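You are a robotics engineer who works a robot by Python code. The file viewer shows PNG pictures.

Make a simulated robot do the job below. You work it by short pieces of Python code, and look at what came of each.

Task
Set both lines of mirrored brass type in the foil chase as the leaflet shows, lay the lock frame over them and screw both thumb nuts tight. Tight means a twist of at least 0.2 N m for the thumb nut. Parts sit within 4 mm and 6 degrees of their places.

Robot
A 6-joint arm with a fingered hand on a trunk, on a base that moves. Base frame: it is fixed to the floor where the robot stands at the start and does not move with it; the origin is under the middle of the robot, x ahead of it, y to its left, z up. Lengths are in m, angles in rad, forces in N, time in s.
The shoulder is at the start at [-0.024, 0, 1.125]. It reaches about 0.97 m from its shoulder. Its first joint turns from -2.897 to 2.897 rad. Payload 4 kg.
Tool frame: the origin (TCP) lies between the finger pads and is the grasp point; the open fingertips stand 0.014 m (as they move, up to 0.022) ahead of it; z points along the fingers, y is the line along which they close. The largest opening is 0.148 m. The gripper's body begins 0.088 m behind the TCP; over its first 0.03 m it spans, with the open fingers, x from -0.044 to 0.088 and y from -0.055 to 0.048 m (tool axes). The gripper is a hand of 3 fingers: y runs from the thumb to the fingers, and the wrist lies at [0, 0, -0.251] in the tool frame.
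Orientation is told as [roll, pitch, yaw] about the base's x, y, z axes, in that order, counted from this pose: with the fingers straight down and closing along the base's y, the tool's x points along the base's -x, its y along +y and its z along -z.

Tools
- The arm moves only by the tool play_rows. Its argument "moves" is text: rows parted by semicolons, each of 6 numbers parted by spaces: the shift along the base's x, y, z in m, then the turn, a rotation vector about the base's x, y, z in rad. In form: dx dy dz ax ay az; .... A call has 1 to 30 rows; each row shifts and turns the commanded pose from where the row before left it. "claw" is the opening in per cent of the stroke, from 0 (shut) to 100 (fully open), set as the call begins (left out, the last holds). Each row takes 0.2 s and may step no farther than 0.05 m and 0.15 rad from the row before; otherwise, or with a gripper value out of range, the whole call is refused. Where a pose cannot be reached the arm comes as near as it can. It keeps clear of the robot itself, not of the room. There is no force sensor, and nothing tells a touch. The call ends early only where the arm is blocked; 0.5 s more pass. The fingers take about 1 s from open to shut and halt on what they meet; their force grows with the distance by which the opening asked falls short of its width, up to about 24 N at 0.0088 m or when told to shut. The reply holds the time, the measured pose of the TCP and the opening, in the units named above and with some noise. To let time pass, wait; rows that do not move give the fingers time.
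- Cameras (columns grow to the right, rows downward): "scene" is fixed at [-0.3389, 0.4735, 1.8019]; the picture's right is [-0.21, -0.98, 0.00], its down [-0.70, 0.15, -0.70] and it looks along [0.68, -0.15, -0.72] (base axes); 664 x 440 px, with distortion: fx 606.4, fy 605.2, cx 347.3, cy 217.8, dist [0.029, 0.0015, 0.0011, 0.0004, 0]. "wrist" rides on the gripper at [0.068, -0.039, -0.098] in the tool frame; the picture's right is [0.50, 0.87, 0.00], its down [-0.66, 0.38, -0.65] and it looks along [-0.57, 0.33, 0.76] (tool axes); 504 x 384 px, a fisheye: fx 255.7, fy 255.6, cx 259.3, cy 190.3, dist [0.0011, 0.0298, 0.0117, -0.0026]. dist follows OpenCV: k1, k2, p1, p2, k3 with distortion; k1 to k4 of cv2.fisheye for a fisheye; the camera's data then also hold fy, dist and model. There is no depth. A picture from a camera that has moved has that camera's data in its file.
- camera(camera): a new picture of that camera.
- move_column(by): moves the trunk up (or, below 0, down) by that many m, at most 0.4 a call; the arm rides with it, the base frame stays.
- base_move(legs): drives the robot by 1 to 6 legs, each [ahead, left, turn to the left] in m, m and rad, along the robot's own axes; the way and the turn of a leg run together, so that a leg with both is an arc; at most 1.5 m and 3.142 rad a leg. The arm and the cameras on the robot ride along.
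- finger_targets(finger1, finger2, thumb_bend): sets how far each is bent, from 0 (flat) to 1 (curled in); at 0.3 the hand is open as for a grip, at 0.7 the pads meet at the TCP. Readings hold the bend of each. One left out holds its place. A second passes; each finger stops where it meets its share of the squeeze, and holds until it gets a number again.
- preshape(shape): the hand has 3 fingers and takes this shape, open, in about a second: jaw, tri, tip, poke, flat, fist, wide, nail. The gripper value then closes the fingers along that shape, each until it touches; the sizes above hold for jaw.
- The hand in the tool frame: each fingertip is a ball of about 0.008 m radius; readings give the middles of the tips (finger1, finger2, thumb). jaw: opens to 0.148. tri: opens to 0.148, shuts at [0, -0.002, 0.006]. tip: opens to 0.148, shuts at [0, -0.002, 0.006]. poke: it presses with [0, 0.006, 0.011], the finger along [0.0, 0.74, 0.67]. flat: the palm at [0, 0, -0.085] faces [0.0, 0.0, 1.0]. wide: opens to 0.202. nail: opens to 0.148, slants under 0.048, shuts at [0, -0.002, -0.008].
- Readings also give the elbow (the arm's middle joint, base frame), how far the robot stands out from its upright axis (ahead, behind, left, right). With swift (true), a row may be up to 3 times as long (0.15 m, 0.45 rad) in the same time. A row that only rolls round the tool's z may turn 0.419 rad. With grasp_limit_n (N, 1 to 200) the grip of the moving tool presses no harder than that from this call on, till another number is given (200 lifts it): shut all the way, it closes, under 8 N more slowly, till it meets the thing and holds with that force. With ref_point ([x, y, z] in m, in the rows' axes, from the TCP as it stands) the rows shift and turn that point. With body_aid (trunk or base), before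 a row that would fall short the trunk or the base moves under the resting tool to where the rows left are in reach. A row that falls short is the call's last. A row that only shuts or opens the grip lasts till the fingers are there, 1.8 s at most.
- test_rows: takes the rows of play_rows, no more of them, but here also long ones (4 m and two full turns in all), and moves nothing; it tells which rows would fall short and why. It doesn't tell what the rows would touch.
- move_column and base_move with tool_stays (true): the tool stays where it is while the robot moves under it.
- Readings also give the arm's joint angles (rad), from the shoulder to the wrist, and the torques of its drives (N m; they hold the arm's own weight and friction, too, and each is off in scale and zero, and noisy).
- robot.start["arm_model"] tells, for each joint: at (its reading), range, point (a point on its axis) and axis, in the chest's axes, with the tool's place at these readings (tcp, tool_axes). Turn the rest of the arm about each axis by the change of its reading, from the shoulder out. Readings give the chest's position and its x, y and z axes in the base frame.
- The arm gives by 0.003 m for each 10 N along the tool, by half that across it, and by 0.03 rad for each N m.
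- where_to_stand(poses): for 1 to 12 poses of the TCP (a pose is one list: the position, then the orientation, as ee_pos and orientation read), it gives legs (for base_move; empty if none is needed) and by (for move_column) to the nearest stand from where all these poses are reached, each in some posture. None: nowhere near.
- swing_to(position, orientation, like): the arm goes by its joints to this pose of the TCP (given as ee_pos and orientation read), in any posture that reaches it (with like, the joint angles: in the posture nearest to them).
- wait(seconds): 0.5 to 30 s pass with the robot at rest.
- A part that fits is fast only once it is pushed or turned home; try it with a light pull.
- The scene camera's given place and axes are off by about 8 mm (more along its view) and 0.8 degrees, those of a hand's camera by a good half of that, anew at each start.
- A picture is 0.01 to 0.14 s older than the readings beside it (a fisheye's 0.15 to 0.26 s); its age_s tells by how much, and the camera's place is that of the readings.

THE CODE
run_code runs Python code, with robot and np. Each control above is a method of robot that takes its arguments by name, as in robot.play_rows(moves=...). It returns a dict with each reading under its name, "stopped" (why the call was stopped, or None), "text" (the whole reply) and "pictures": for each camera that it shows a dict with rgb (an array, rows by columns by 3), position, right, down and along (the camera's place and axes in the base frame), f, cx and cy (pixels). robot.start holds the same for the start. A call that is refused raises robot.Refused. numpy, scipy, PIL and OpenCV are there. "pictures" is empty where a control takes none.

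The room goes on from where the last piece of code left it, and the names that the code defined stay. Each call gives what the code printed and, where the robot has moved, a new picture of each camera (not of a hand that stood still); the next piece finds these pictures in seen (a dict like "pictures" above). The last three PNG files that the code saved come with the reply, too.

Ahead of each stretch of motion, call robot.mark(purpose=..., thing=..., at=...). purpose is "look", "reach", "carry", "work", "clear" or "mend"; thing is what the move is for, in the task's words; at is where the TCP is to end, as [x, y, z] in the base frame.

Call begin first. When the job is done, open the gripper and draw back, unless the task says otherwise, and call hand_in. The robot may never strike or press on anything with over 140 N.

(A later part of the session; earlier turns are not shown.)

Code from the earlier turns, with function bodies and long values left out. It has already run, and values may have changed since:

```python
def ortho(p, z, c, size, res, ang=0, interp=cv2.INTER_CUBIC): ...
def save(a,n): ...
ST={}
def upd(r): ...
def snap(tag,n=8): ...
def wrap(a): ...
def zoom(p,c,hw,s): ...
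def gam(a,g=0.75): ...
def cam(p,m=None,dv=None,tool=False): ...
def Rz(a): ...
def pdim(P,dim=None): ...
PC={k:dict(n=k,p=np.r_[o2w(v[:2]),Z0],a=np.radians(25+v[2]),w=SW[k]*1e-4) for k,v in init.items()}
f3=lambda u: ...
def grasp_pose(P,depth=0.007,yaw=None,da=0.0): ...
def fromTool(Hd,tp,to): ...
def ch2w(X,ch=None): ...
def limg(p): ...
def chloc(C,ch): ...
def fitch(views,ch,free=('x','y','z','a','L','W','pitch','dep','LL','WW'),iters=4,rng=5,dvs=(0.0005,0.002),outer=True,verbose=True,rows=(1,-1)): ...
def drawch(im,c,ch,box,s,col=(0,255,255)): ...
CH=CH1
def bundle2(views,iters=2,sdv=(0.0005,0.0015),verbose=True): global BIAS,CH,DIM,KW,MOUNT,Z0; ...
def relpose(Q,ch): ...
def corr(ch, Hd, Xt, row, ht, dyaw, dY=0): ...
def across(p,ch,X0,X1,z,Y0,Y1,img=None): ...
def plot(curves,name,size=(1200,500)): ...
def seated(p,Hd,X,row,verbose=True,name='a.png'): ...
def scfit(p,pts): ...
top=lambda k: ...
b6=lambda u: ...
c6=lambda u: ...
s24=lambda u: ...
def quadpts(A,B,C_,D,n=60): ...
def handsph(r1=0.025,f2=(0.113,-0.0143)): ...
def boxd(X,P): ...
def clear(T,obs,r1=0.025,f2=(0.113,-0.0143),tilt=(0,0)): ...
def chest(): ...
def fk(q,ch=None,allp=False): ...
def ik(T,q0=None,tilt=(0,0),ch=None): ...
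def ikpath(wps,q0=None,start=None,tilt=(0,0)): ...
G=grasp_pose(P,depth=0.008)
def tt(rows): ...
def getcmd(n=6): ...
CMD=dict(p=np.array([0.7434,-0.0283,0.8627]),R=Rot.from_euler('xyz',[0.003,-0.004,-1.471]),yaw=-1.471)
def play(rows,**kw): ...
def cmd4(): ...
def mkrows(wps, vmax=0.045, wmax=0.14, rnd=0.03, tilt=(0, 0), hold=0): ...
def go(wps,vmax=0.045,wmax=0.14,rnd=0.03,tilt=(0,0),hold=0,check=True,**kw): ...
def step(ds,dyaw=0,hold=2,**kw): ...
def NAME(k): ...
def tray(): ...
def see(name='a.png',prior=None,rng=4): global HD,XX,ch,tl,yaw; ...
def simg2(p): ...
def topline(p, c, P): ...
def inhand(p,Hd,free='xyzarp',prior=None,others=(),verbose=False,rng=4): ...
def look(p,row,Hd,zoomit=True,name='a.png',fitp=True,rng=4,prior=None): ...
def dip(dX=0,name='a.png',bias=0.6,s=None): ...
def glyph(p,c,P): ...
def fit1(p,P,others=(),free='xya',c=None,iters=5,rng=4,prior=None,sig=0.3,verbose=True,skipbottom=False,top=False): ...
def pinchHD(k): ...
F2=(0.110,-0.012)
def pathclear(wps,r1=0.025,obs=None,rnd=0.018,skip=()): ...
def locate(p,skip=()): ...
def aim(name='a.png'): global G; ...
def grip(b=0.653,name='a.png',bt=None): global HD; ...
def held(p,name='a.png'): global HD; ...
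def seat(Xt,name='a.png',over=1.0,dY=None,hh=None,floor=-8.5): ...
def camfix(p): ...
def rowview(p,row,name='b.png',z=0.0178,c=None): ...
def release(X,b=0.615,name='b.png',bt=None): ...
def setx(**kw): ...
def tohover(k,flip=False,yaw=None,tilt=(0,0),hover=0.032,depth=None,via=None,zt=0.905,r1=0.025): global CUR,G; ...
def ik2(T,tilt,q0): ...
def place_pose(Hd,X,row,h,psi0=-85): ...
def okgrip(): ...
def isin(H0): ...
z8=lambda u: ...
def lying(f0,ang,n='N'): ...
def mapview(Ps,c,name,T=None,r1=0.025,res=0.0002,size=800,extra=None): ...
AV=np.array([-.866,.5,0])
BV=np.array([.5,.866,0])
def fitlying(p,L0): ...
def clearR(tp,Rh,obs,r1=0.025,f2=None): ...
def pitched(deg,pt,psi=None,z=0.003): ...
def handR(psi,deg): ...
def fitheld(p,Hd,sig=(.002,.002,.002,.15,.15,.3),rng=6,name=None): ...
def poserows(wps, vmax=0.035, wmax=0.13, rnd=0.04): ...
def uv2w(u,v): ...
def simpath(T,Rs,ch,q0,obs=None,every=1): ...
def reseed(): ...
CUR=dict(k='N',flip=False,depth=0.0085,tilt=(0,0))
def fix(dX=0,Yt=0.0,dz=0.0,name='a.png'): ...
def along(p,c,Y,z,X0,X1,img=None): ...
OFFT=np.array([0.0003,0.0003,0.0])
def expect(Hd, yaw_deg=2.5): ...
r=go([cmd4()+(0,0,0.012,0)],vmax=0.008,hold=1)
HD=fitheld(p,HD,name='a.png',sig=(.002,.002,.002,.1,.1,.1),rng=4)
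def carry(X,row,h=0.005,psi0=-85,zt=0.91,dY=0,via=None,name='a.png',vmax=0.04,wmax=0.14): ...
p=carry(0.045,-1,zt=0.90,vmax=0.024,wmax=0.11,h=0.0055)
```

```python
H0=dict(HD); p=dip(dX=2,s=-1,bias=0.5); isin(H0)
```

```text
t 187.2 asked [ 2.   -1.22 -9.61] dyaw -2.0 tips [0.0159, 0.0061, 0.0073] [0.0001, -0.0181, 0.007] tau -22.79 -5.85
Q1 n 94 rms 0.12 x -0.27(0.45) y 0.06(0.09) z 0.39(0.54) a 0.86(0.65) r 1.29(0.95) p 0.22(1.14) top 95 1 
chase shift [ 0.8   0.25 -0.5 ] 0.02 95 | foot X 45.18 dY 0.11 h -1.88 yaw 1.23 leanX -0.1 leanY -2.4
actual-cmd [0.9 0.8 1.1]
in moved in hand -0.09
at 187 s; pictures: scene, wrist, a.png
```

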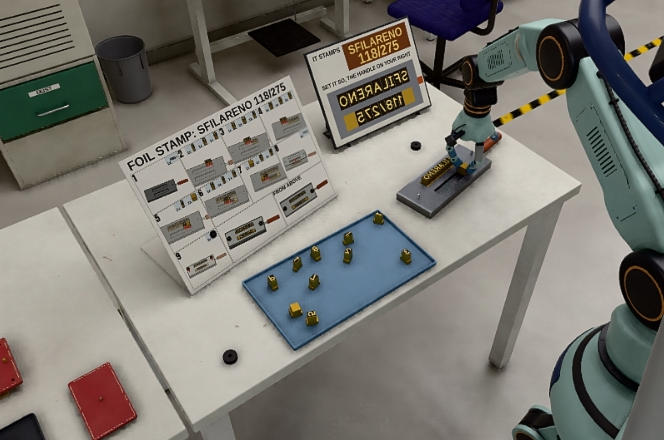

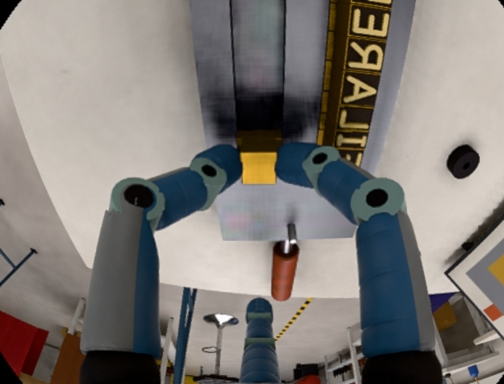

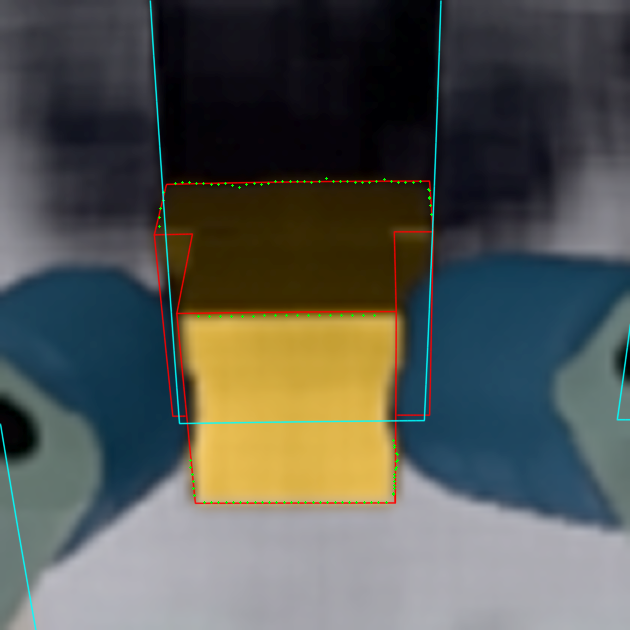

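```python
p=seat(0.0511,over=0.8,floor=-6.8)
p=release(0.0511,b=0.637,bt=0.618)
save(gam(zoom(p,(270,160),60,5)),'c.png')
```

```text
t 188.5 asked [ 6.72  0.41 -4.92] tips [0.0159, 0.0061, 0.0073] [0.0001, -0.0181, 0.007] tau -23.36 -5.55
if unmoved in the hand: X 52.19 dY 0.05 h -7.91
at 190 s; pictures: scene, wrist, a.png, b.png, c.png
```

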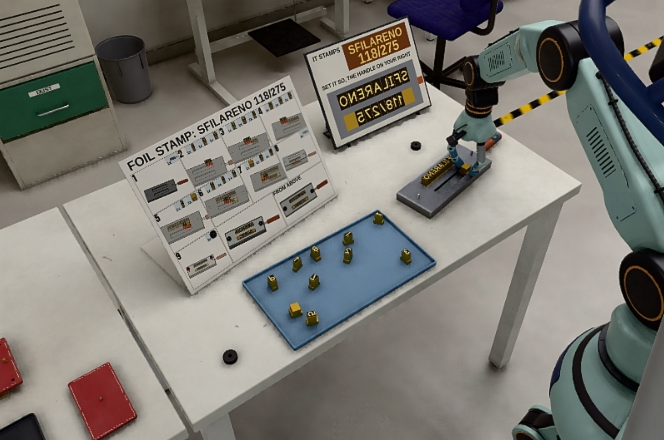

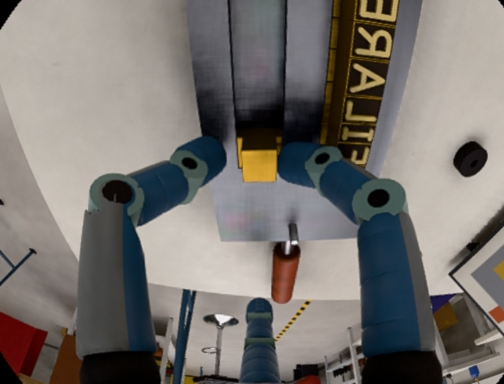

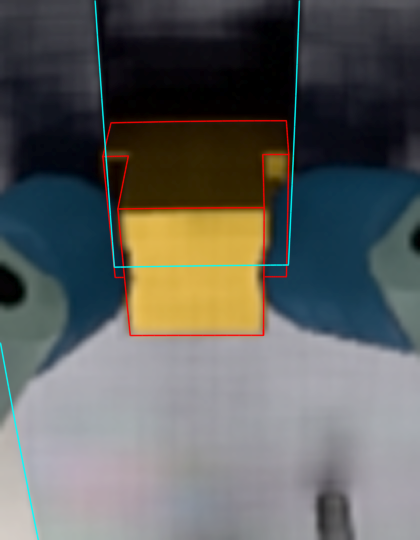

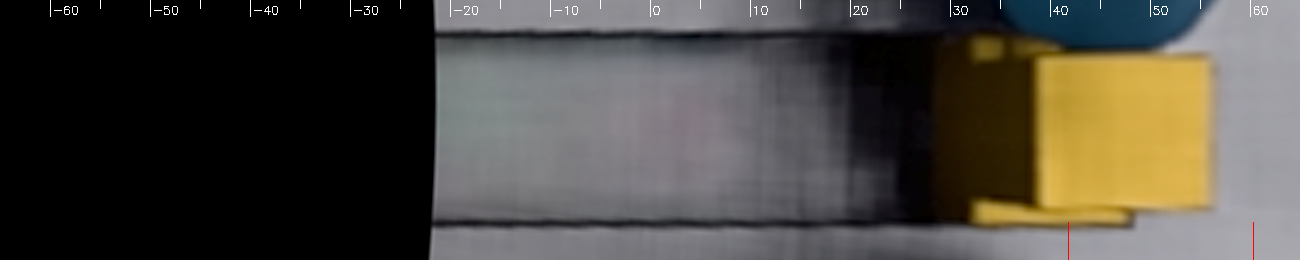

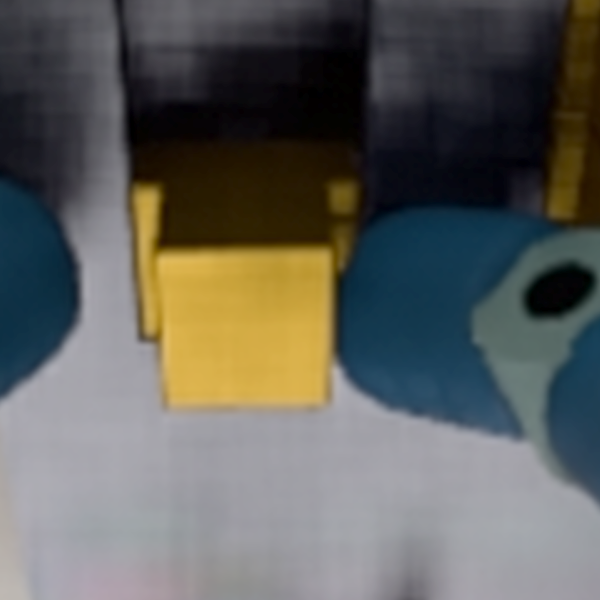

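```python
print(ST['bend'],ST['fingertips'])
def tohover(k,flip=False,yaw=None,tilt=(0,0),hover=0.032,depth=0.0083,via=None,zt=0.90,r1=0.025,openb=0.617,bt=None):
    global G,CUR
    P=dict(PC[k],a=PC[k]['a']+np.pi*flip)
    G=grasp_pose(P,depth=depth)
    if yaw is not None: G[3]=np.radians(yaw)+wrap(G[3]-np.radians(yaw))
    c=cmd4(); up=c.copy(); up[2]=zt; H_=G+(0,0,hover,0); H_[:3]-=OFFT; H2=H_.copy(); H2[2]=max(zt,H_[2]+0.001); wps=[up]+(via or [])+[H2,H_]
    pc=pathclear(wps,0.018,skip=(CUR['k'],),rnd=0.012); print('path',pc,'grasp',clear(G,[O for O in tray() if O['n']!=k],r1,F2))
    assert pc[0]>-1.5 and (pc[0]>0.5 or pc[3]==0)
    CUR=dict(k=k,flip=flip,depth=depth,tilt=tilt)
    robot.mark(purpose='reach',thing='brass type '+NAME(k),at=G[:3].round(4).tolist())
    r=go(wps,rnd=0.012,hold=0 if openb else 2,tilt=tilt)
    if openb: r=upd(robot.finger_targets(finger1=openb,thumb_bend=bt or openb)); print(r['bend'],r['fingertips'][0],r['fingertips'][2])
    return r
OFFT=np.array([0.0,0.0,0.0005])
r=tohover('1b')
p=aim()
```

```text
[0.64, 0.05, 0.61] [[0.0168, 0.007, 0.0068], [-0.0955, 0.0547, -0.012], [0.0003, -0.0272, 0.0063]]
path (-1.2, 'S', 0, 0) grasp [(54.1, '/', 0), (73.5, '3', 0)]
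t 192.1 pos [0.5992, 0.1978, 0.8856] ori [0.006, -0.001, -1.062] read-cmd [-0.5  1.7 -0.6] q [ 6. 41. 85.  1. 46.  1.]
[0.61, 0.05, 0.61] [0.0213, 0.0126, 0.0056] [-0.0007, -0.0245, 0.0068]
view 3 [ 0.9 -0.4  0.2 -0.2 -0.1 -0.1] actual-cmd [ 0.6  0.9 -0.3]
1b n 98 rms 0.27 x -0.03(0.07) y 0.01(0.07) a 1.11(0.65)  
shift [ -0.5  -0.8 -31.2] dyaw 0.9
at 193 s; pictures: scene, wrist, a.png
```

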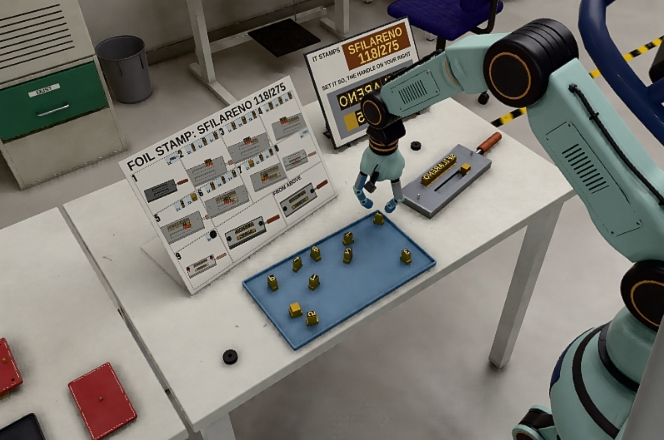

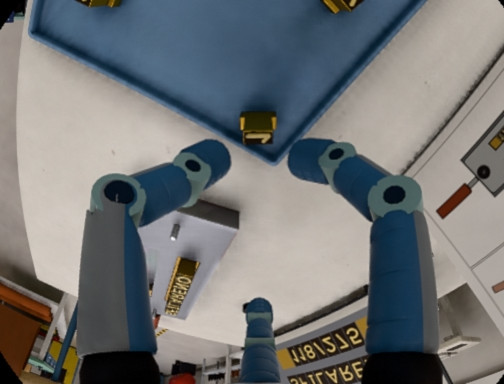

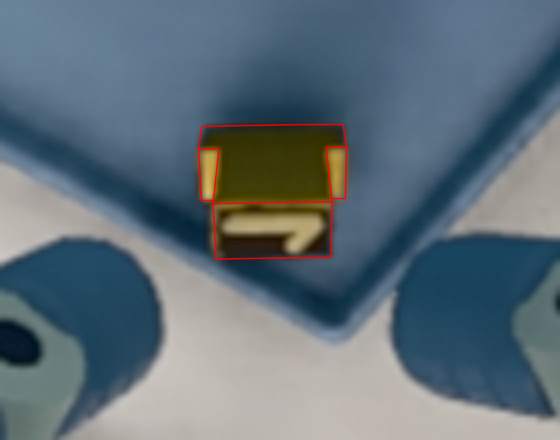

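```python
p=grip(b=0.656,name='b.png'); okgrip(); assert HD['p'][2]<0.027
HD=expect(HD,2.5); OFFC=np.array([0.0008,0.0003,-0.0002])
p=carry(0.0305,-1,h=0.005)
```

```text
t 193.9 pos [0.6, 0.1962, 0.8556] ori [0.004, 0.0, -1.055] read-cmd [0.8 0.8 0.6] q [ 6. 44. 85.  1. 43.  1.]
[0.65, 0.05, 0.65] 0.0152
view 1 [ 0.8 -0.3  0.2 -0.   0.  -0.1] actual-cmd [1.3 0.4 0.8]
1b n 76 rms 0.18 x 0.47(0.07) y -0.27(0.08) a -0.19(0.54)  
in hand a,b,z [-11.6  -0.1  26.3]
t 197.6 pos [0.6997, -0.035, 0.8767] ori [0.003, -0.001, -1.518] read-cmd [ 1.3  0.8 -1.7] q [31. 45. 80.  5. 48.  0.]
1b n 42 rms 0.16 x 1.19(0.60) y -0.42(0.08) z 0.01(0.39) a -2.54(0.40) r 0.76(0.48) p -0.06(1.68) top 37 1 glyph 13.8
chase shift [ 0.47  1.25 -0.18] 0.01 109 | foot X 31.16 dY -0.63 h 3.70 yaw -2.56 leanX -0.1 leanY -0.7
actual-cmd [ 0.   0.5 -1.5]
at 198 s; pictures: scene, wrist, b.png, a.png
```

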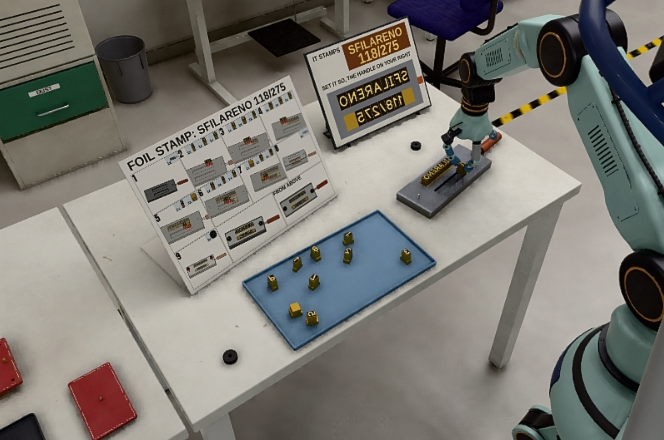

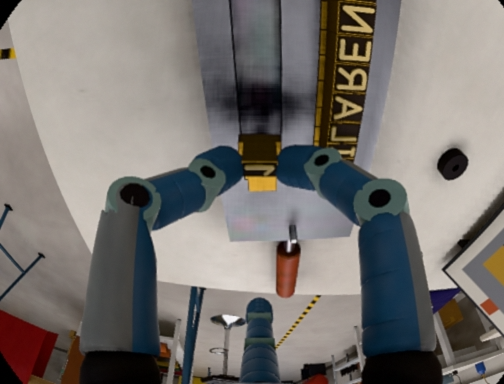

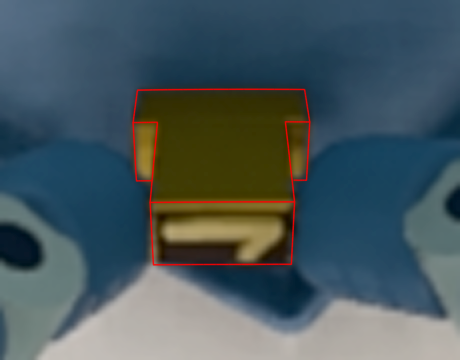

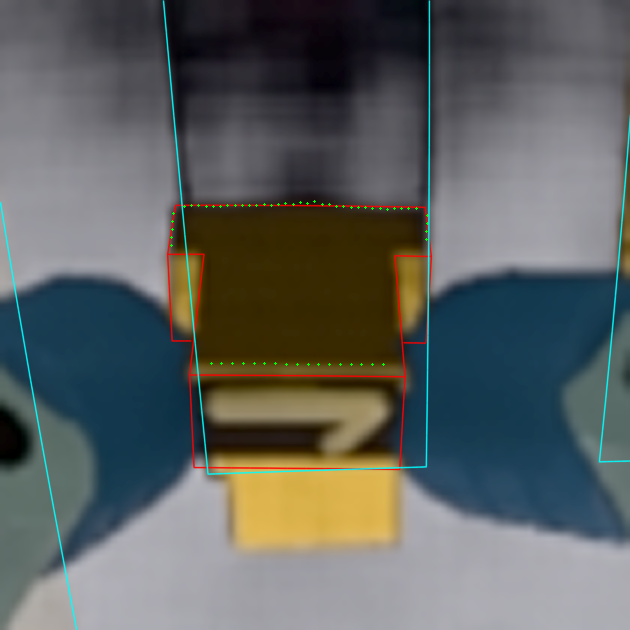

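```python
import inspect
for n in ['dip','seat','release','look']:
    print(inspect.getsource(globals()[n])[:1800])
for k in ['1a','8','/','2','7','5','Q2']:
    P=PC[k]; print(k,P['p'].round(4),round(np.degrees(P['a']),1),round(P['w']*1000,1))
```

```text
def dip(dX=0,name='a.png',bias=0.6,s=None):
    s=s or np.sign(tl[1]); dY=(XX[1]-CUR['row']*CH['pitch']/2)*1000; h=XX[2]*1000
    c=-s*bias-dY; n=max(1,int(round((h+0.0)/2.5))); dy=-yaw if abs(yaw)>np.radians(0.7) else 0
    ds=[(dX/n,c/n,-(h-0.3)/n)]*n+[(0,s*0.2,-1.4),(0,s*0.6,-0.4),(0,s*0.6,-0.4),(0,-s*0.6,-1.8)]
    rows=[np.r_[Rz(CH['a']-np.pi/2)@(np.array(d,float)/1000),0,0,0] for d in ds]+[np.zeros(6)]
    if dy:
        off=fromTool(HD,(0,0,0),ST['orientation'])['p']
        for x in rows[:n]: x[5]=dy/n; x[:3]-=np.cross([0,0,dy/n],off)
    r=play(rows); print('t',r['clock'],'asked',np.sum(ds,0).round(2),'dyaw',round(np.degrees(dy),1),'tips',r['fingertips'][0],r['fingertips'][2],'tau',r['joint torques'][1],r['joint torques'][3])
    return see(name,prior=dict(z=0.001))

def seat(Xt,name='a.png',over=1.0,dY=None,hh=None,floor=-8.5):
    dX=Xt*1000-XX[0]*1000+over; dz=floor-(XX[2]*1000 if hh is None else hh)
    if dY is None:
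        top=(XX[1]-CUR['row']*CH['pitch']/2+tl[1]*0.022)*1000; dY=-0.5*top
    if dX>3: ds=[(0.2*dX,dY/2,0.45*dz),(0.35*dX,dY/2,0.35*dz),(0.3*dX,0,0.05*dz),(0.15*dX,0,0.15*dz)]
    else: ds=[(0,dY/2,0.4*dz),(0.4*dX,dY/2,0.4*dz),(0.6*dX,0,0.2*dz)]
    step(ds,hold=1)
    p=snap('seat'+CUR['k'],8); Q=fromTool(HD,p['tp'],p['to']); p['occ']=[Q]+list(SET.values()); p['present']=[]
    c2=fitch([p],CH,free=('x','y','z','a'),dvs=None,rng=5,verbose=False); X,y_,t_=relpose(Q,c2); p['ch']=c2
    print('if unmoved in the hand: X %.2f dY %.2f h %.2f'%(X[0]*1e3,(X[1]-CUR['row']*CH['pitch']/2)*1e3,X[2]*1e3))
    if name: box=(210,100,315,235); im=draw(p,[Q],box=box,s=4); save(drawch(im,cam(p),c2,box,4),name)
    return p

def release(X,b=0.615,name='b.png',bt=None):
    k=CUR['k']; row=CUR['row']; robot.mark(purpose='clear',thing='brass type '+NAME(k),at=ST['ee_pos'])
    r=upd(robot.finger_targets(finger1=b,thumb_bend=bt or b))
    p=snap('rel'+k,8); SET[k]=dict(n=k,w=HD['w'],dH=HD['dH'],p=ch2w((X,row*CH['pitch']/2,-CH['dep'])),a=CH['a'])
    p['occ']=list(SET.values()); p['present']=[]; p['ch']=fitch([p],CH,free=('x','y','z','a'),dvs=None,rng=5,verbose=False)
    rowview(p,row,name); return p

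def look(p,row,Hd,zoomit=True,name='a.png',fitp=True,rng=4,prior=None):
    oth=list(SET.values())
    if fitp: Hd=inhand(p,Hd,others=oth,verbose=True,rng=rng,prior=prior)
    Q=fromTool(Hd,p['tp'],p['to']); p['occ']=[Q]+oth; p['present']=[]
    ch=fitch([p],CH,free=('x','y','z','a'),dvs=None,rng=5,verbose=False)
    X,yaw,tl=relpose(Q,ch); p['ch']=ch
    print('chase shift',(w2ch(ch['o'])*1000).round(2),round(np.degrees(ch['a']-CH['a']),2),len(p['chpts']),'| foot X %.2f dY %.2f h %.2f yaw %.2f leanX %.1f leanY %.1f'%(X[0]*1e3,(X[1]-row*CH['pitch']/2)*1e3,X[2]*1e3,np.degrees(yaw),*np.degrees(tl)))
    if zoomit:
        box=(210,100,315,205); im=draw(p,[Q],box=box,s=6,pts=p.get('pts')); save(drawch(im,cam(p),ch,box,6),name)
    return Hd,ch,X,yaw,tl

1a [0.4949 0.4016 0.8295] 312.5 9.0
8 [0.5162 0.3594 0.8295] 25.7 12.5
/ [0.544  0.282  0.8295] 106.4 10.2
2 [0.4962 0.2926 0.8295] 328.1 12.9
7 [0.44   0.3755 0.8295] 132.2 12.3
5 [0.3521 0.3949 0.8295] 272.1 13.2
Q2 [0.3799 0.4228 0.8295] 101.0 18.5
at 198 s; pictures: none, as the robot has not moved
```

```python
robot.mark(purpose='carry',thing='brass type '+NAME('1b'),at=(CMD['p']+(0,0,-0.012)).round(4).tolist())
H0=dict(HD); p=dip(s=-1,bias=0.5); print(isin(H0))
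```

```text
t 199.0 asked [ 0.    0.33 -7.4 ] dyaw 2.6 tips [0.0154, 0.0076, 0.0064] [-0.0002, -0.0176, 0.0059] tau -22.19 -5.85
1b n 42 rms 0.19 x -0.06(0.72) y -0.07(0.08) z -0.04(0.88) a -0.59(0.42) r -0.55(0.50) p 0.09(1.69) top 31 1 glyph 13.9
chase shift [-0.74  0.08 -0.03] -0.11 104 | foot X 31.13 dY 0.21 h -1.60 yaw -0.63 leanX -0.1 leanY -0.0
actual-cmd [0.6 0.9 0.7]
in moved in hand -0.11
True
at 199 s; pictures: scene, wrist, a.png
```

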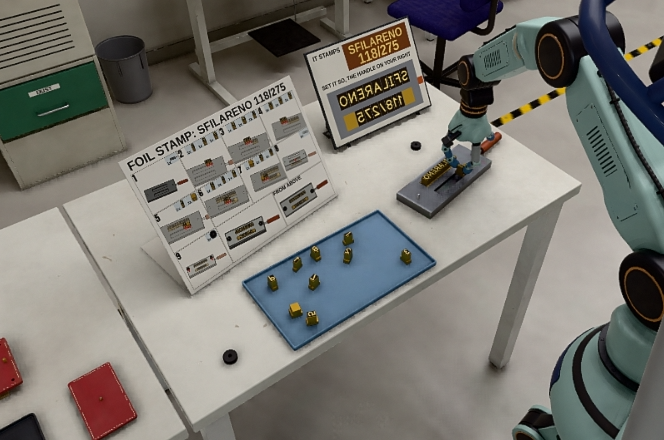

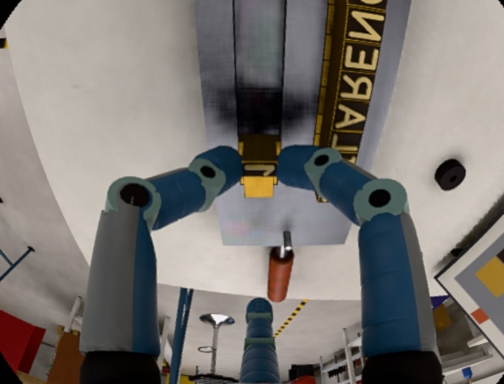

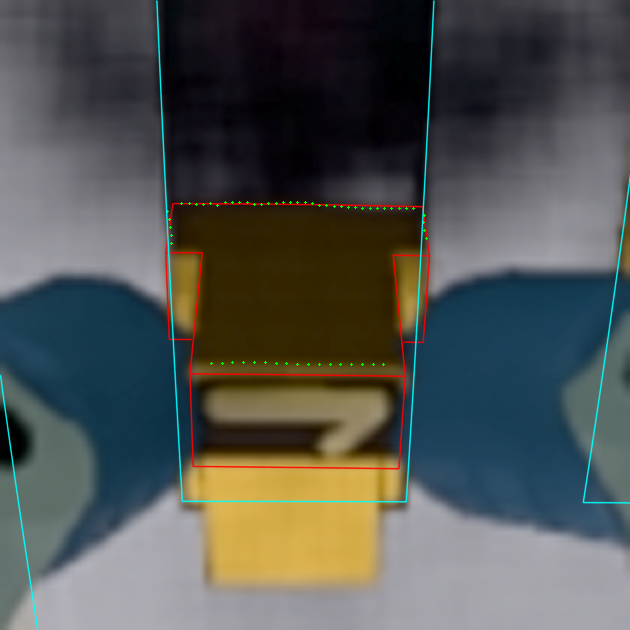

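```python
p=seat(0.0372,over=1.0)
p=release(0.037,b=0.637,bt=0.618)
```

```text
t 200.2 asked [ 7.07 -0.1  -6.9 ] tips [0.0154, 0.0076, 0.0064] [-0.0002, -0.0176, 0.0059] tau -22.31 -5.79
if unmoved in the hand: X 37.20 dY 0.21 h -8.95
at 201 s; pictures: scene, wrist, a.png, b.png
```

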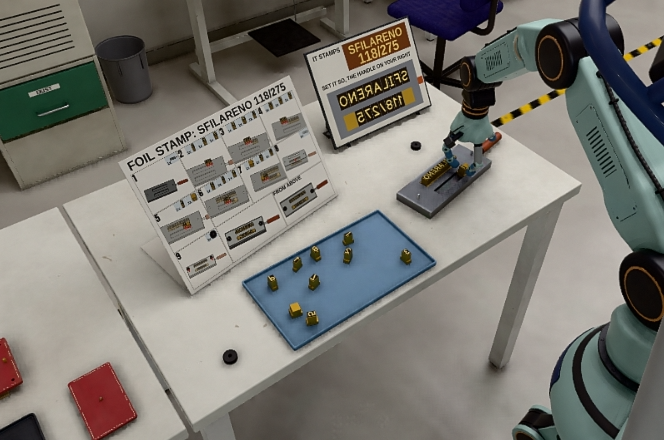

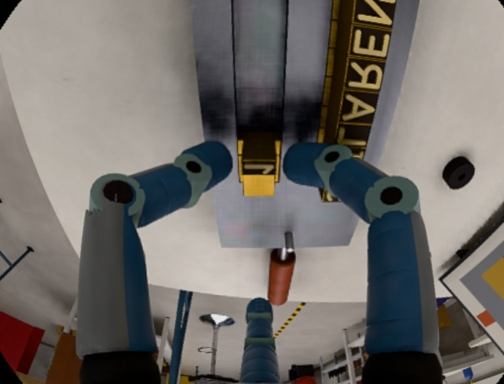

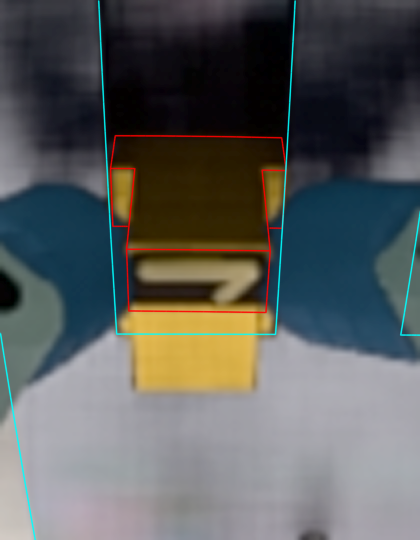

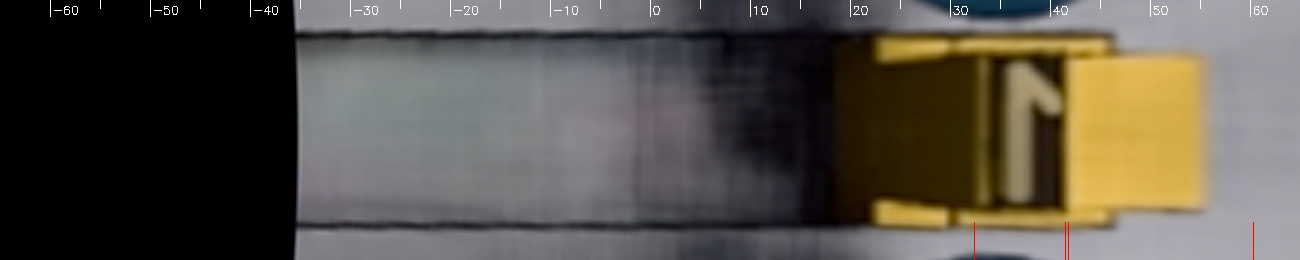

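```python
r=tohover('1a',yaw=-168); p=aim()
```

```text
path (-1.3, 'Q1', 0, 0) grasp [(6.0, '8', 0), (19.4, 'P', 0)]
t 204.4 pos [0.4858, 0.3969, 0.8859] ori [-0.003, 0.001, -2.923] read-cmd [-0.8  2.8 -0.3] q [-16.  48.  71.  -3.  54. 131.]
[0.61, 0.05, 0.61] [0.021, 0.0134, 0.0059] [-0.0009, -0.0235, 0.0056]
view 6 [ 0.5 -1.3  1.  -0.8  0.5 -1.5] actual-cmd [0.1 1.2 0.8]
1a n 95 rms 0.20 x -0.06(0.07) y -0.10(0.07) a 1.14(0.66)  
shift [  0.   -1.5 -32.3] dyaw 1.1
at 205 s; pictures: scene, wrist, a.png
```

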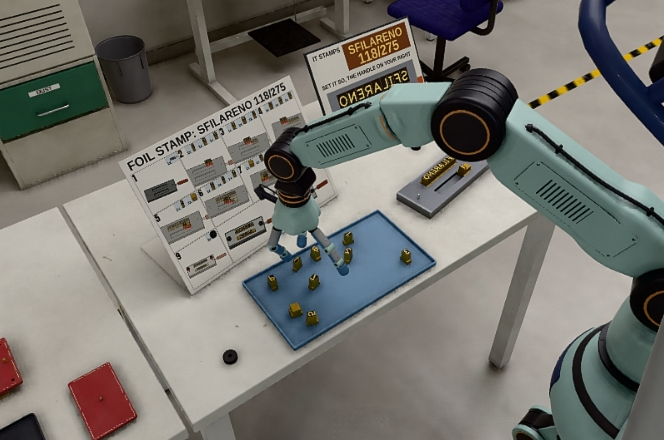

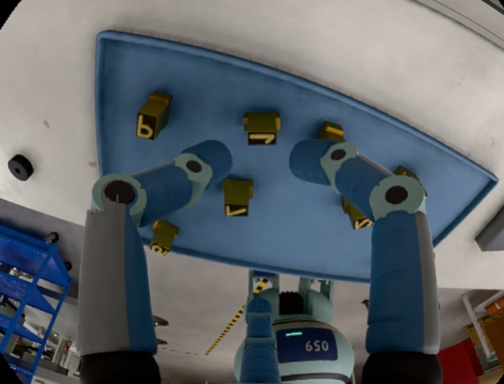

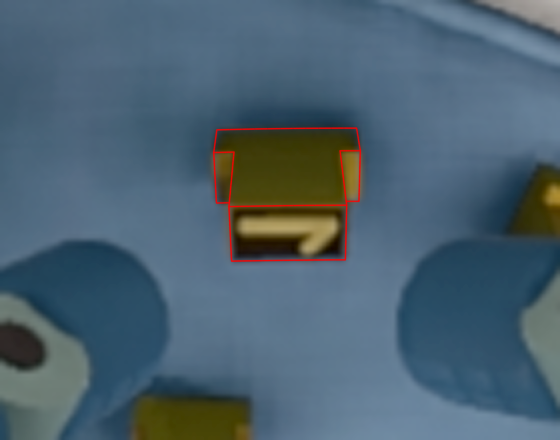

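```python
p=grip(b=0.657,name='b.png'); okgrip(); HD=expect(HD,1.5); p=carry(0.0275-0.006,-1)
```

```text
t 206.4 pos [0.4851, 0.3929, 0.8528] ori [0.004, -0.003, -2.907] read-cmd [-1.5  0.3 -1.1] q [-15.  50.  71.  -3.  51. 130.]
[0.65, 0.05, 0.65] 0.0155
view 5 [ 0.2 -0.   1.1 -0.3  0.6 -0.4] actual-cmd [-1.2  0.5  0.4]
1a n 73 rms 0.19 x -0.29(0.08) y -0.07(0.09) a -2.17(0.63)  
in hand a,b,z [-12.4   0.2  24.7]
t 211.4 pos [0.6936, -0.0275, 0.876] ori [0.006, 0.001, -1.499] read-cmd [ 0.1  1.8 -0.8] q [30. 45. 81.  5. 48. -0.]
1a n 44 rms 0.24 x 1.21(0.55) y -0.94(0.08) z -0.04(0.39) a -2.96(0.48) r 2.72(0.50) p 0.64(1.51) top 50 1 glyph 14.5
chase shift [-0.02 -0.01 -0.67] 0.01 108 | foot X 20.95 dY 0.41 h 5.03 yaw -2.92 leanX 0.7 leanY -3.0
actual-cmd [ 0.1  1.8 -0.1]
at 211 s; pictures: scene, wrist, b.png, a.png
```

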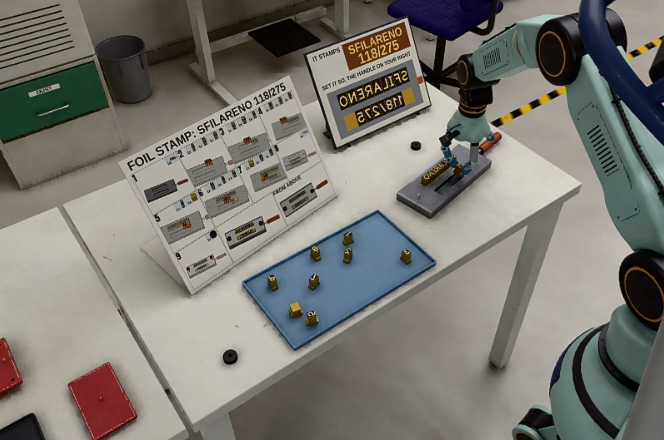

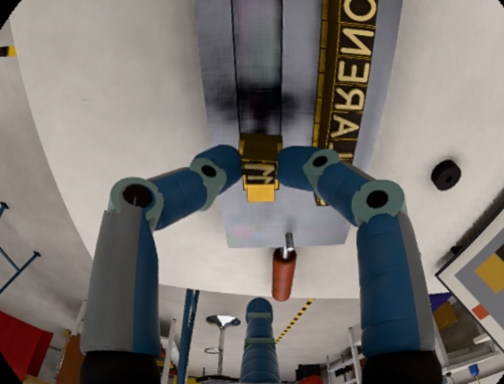

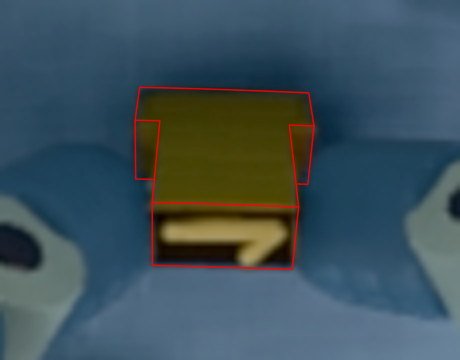

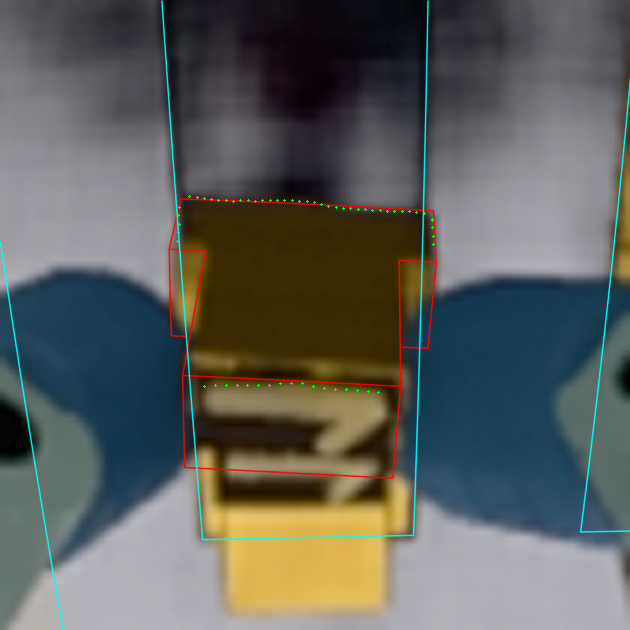

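```python
Hs=dict(HD); Hs['p']=HD['p']-0.0016*np.array([-.866,.5,0])
print(HD['p']@AV,Hs['p']@AV,AV,BV)
HD,ch,XX,yaw,tl=look(p,-1,Hs,rng=2.5)
print(HD['p']@AV,HD['p']@BV,HD['p'][2])
```

```text
-0.011435962524080879 -0.01303589212408088 [-0.866  0.5    0.   ] [0.5   0.866 0.   ]
1a n 44 rms 0.23 x 1.81(0.51) y -0.04(0.08) z -0.03(0.39) a 0.06(0.49) r 0.14(0.50) p 0.62(1.39) top 50 1 glyph 14.5
chase shift [-0.02 -0.01 -0.67] 0.01 108 | foot X 20.94 dY 0.43 h 5.01 yaw -2.88 leanX 1.3 leanY -3.2
-0.011451663879286237 0.0002692991355102687 0.024738372192705867
at 211 s; pictures: a.png
```

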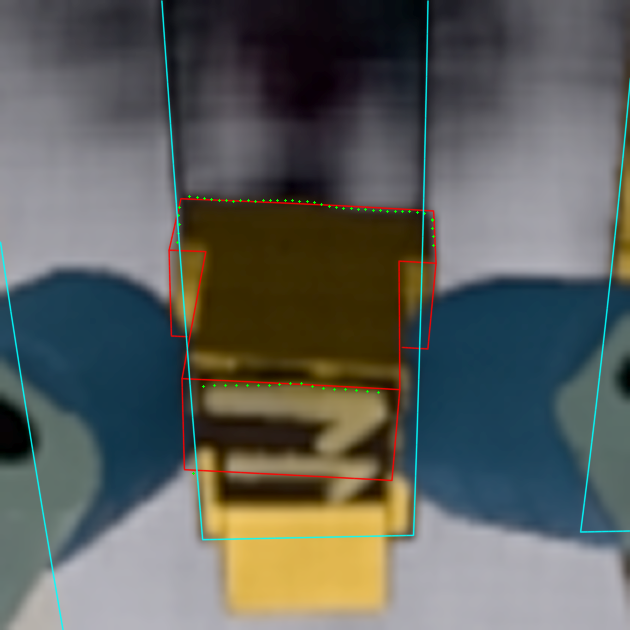

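```python
H0=dict(HD); p=dip(s=-1,bias=0.5); print(isin(H0))
```

```text
t 212.9 asked [ 0.   -0.73 -8.71] dyaw 2.9 tips [0.0142, 0.0081, 0.0064] [0.0007, -0.0183, 0.0064] tau -22.02 -5.57
1a n 48 rms 0.21 x -0.08(0.68) y 0.04(0.08) z 0.10(0.82) a 2.68(0.44) r 2.11(0.41) p -0.12(1.68) top 53 1 glyph 15.2
chase shift [ 1.14 -0.26 -1.83] 0.02 106 | foot X 21.79 dY 0.30 h -2.26 yaw 2.36 leanX 1.4 leanY -5.1
actual-cmd [0.5 0.9 1.1]
in moved in hand 0.04
True
at 213 s; pictures: scene, wrist, a.png
```

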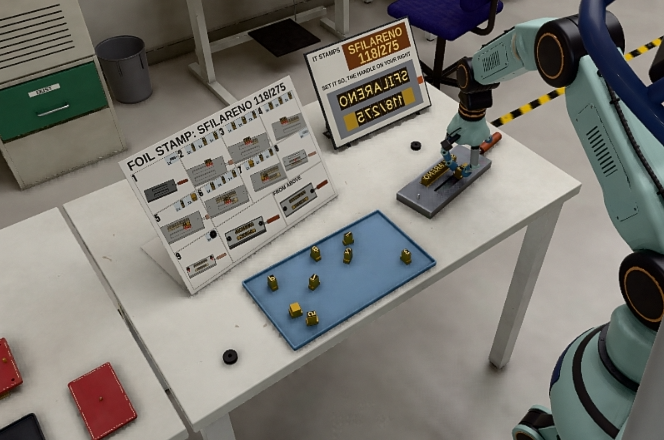

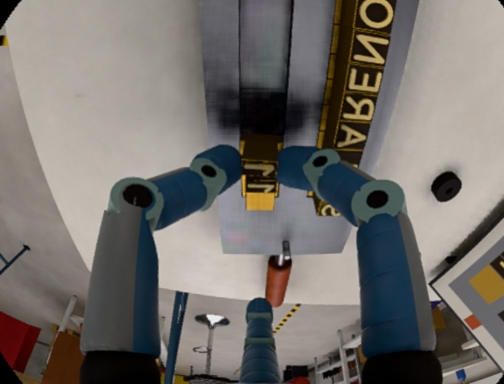

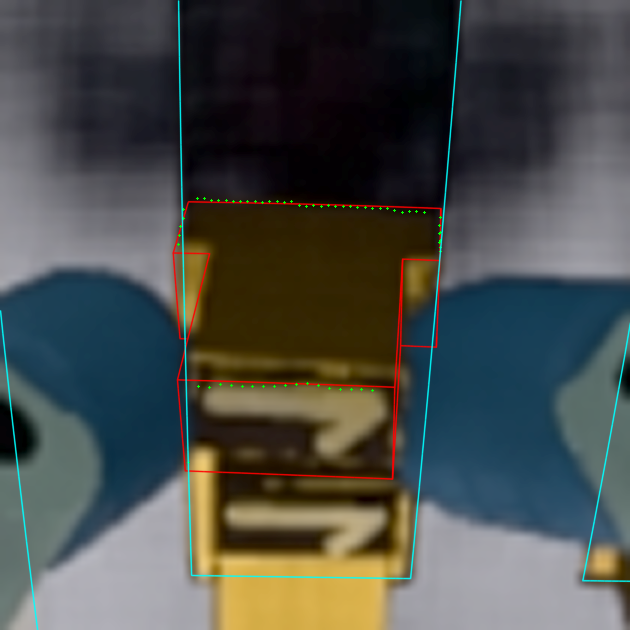

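```python
p=seat(0.0279,over=1.0,dY=0.9)
p=release(0.0277,b=0.637,bt=0.618)
```

```text
t 214.0 asked [ 7.11  0.9  -6.24] tips [0.0142, 0.0081, 0.0064] [0.0007, -0.0183, 0.0064] tau -22.42 -5.23
if unmoved in the hand: X 28.36 dY 1.04 h -9.22
at 215 s; pictures: scene, wrist, a.png, b.png
```

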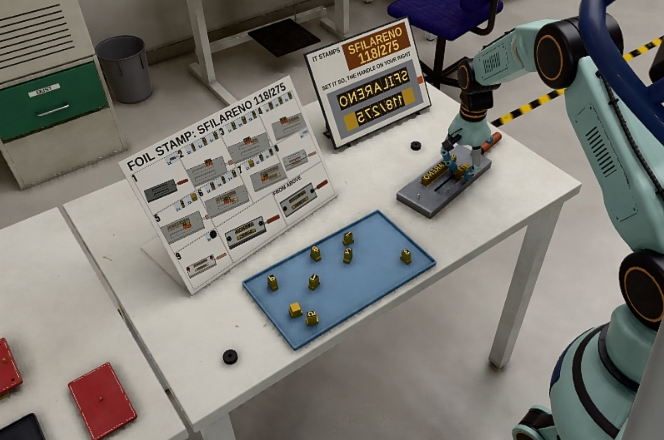

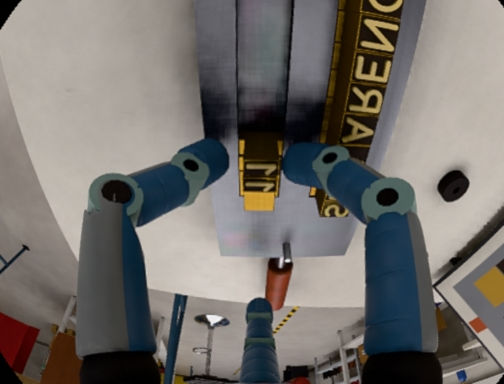

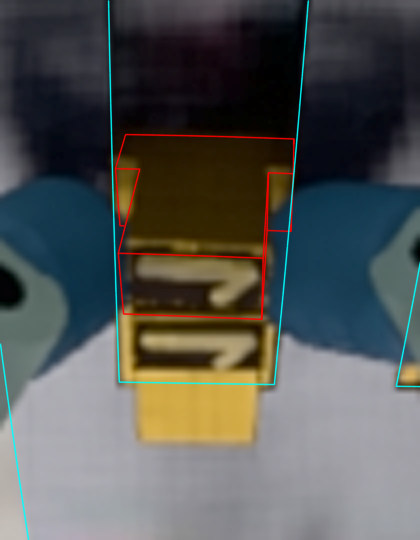

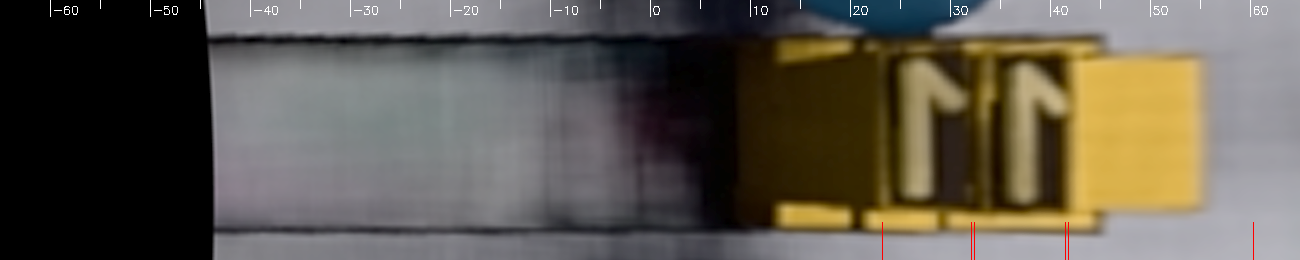

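```python
r=tohover('8',yaw=-94); p=aim()
```

```text
path (-2.0, '1b', 0, 0) grasp [(18.4, '/', 1), (30.5, '7', 0)]
Traceback (most recent call last):
  File "code118", line 1, in <module>
    r=tohover('8',yaw=-94); p=aim()
  File "code105", line 10, in tohover
    assert pc[0]>-1.5 and (pc[0]>0.5 or pc[3]==0)
           ^^^^^^^^^^^^^^^^^^^^^^^^^^^^^^^^^^^^^^
AssertionError
at 215 s; pictures: none, as the robot has not moved
```

```python
src=inspect.getsource(tohover).replace("assert pc[0]>-1.5 and (pc[0]>0.5 or pc[3]==0)","assert pc[0]>-3.0 and (pc[0]>0.5 or pc[3]==0)")
exec(src)
r=tohover('8',yaw=-94); p=aim()
```

```text
path (-2.0, '1b', 0, 0) grasp [(18.4, '/', 1), (30.5, '7', 0)]
t 218.0 pos [0.5202, 0.3496, 0.887] ori [0.004, -0.001, -1.642] read-cmd [-0.8  0.3  0.8] q [-10.  46.  75.  -2.  52.  52.]
[0.61, 0.05, 0.61] [0.0207, 0.0126, 0.0061] [0.0001, -0.0248, 0.0056]
view 5 [0.8 0.3 1.1 0.6 0.5 1.7] actual-cmd [0.  0.4 2.1]
8 n 106 rms 0.19 x -0.24(0.07) y 0.02(0.07) a 0.61(0.56)  
shift [ -0.2  -0.3 -33.6] dyaw 0.3
at 219 s; pictures: scene, wrist, a.png
```

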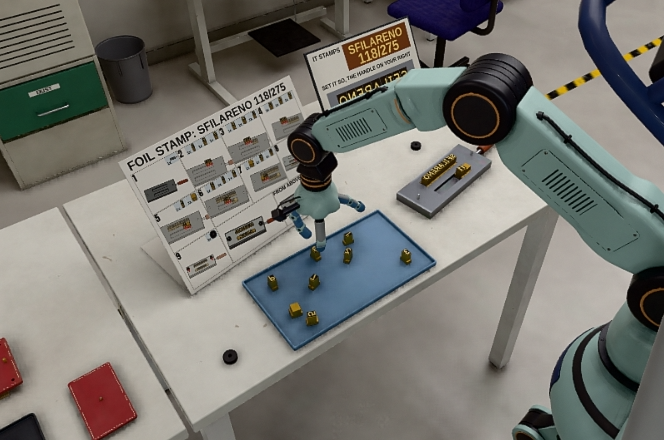

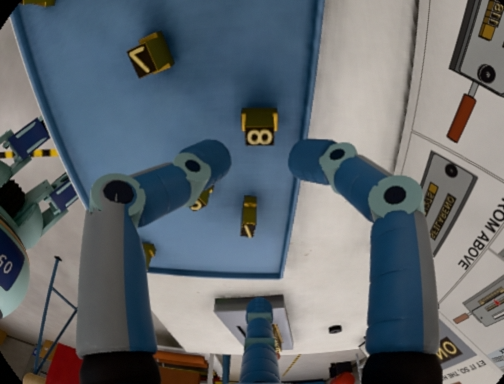

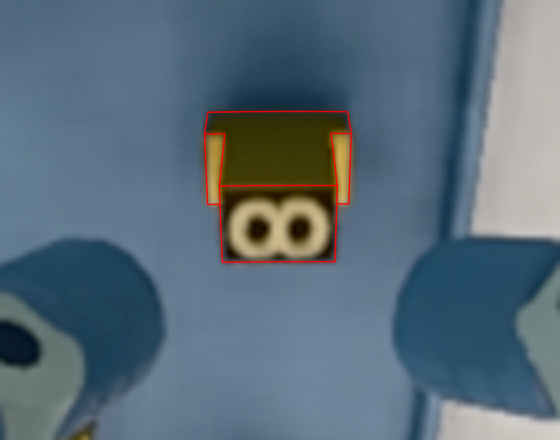

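```python
p=grip(b=0.657,name='b.png'); okgrip()
Q=fromTool(HD,p['tp'],p['to'])
im=ortho(cam(p),Q['p'][2]+0.0274+0.0008,Q['p'],(0.016,0.022),0.00003,ang=Q['a']); save(np.hstack([gam(im),gam(im)[::-1,::-1]]),'c.png')
```

```text
t 220.0 pos [0.5206, 0.3506, 0.8522] ori [0.004, -0.001, -1.642] read-cmd [-0.3  1.6 -0.4] q [-10.  49.  75.  -2.  49.  52.]
[0.65, 0.05, 0.66] 0.0155
view 3 [ 0.4 -0.4  2.3  0.4  0.8  2.1] actual-cmd [-0.   1.3  2.4]
8 n 77 rms 0.19 x 0.55(0.08) y 0.02(0.07) a 0.31(0.54)  
in hand a,b,z [-10.2  -0.   25.5]
at 221 s; pictures: scene, wrist, b.png, c.png
```

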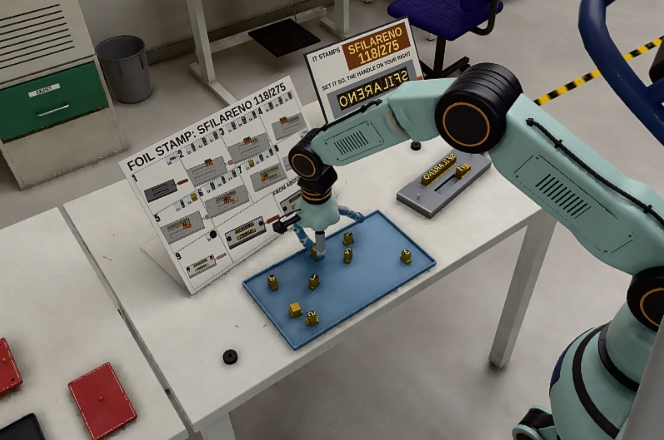

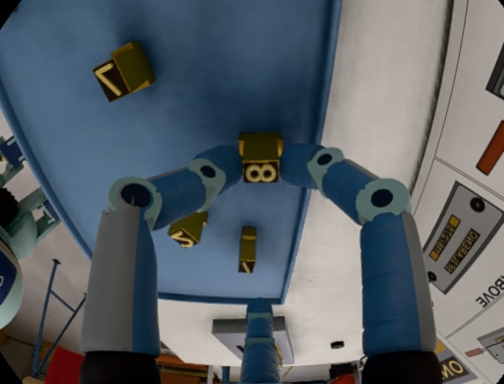

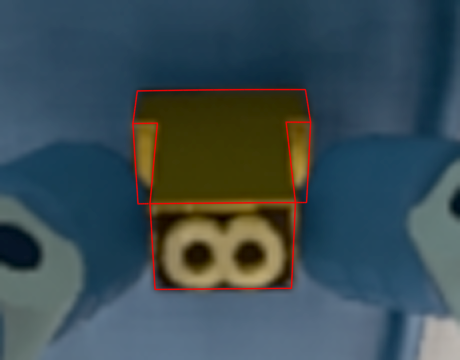

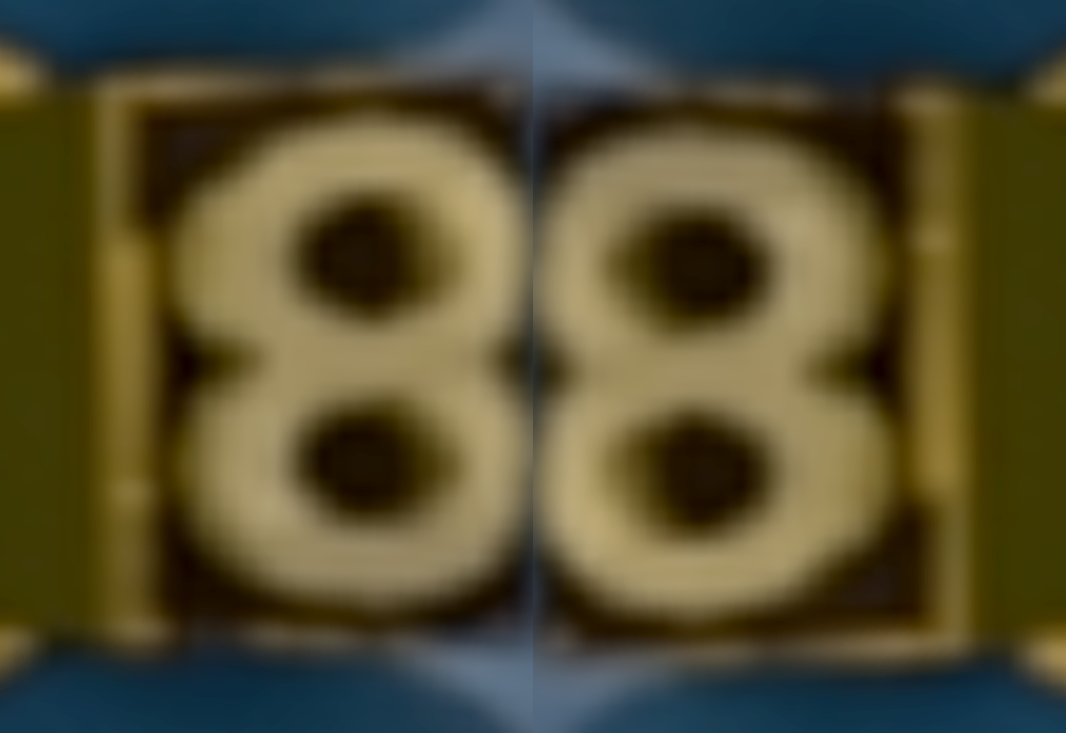

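```python
HD=expect(HD,0.5); p=carry(0.0166-0.006,-1)
```

```text
t 224.6 pos [0.6869, -0.0176, 0.8779] ori [-0.001, -0.003, -1.485] read-cmd [0.7 0.7 0.3] q [29. 44. 82.  5. 48.  0.]
8 n 50 rms 0.18 x 0.56(0.57) y -1.13(0.08) z -0.04(0.39) a -1.81(0.46) r -1.79(0.51) p -0.24(1.68) top 28 -1 glyph 14.1
chase shift [-0.25 -0.8  -0.64] -0.13 108 | foot X 11.16 dY -0.90 h 6.09 yaw -1.82 leanX -0.3 leanY 2.1
actual-cmd [1.5 0.9 0.9]
at 225 s; pictures: scene, wrist, a.png
```

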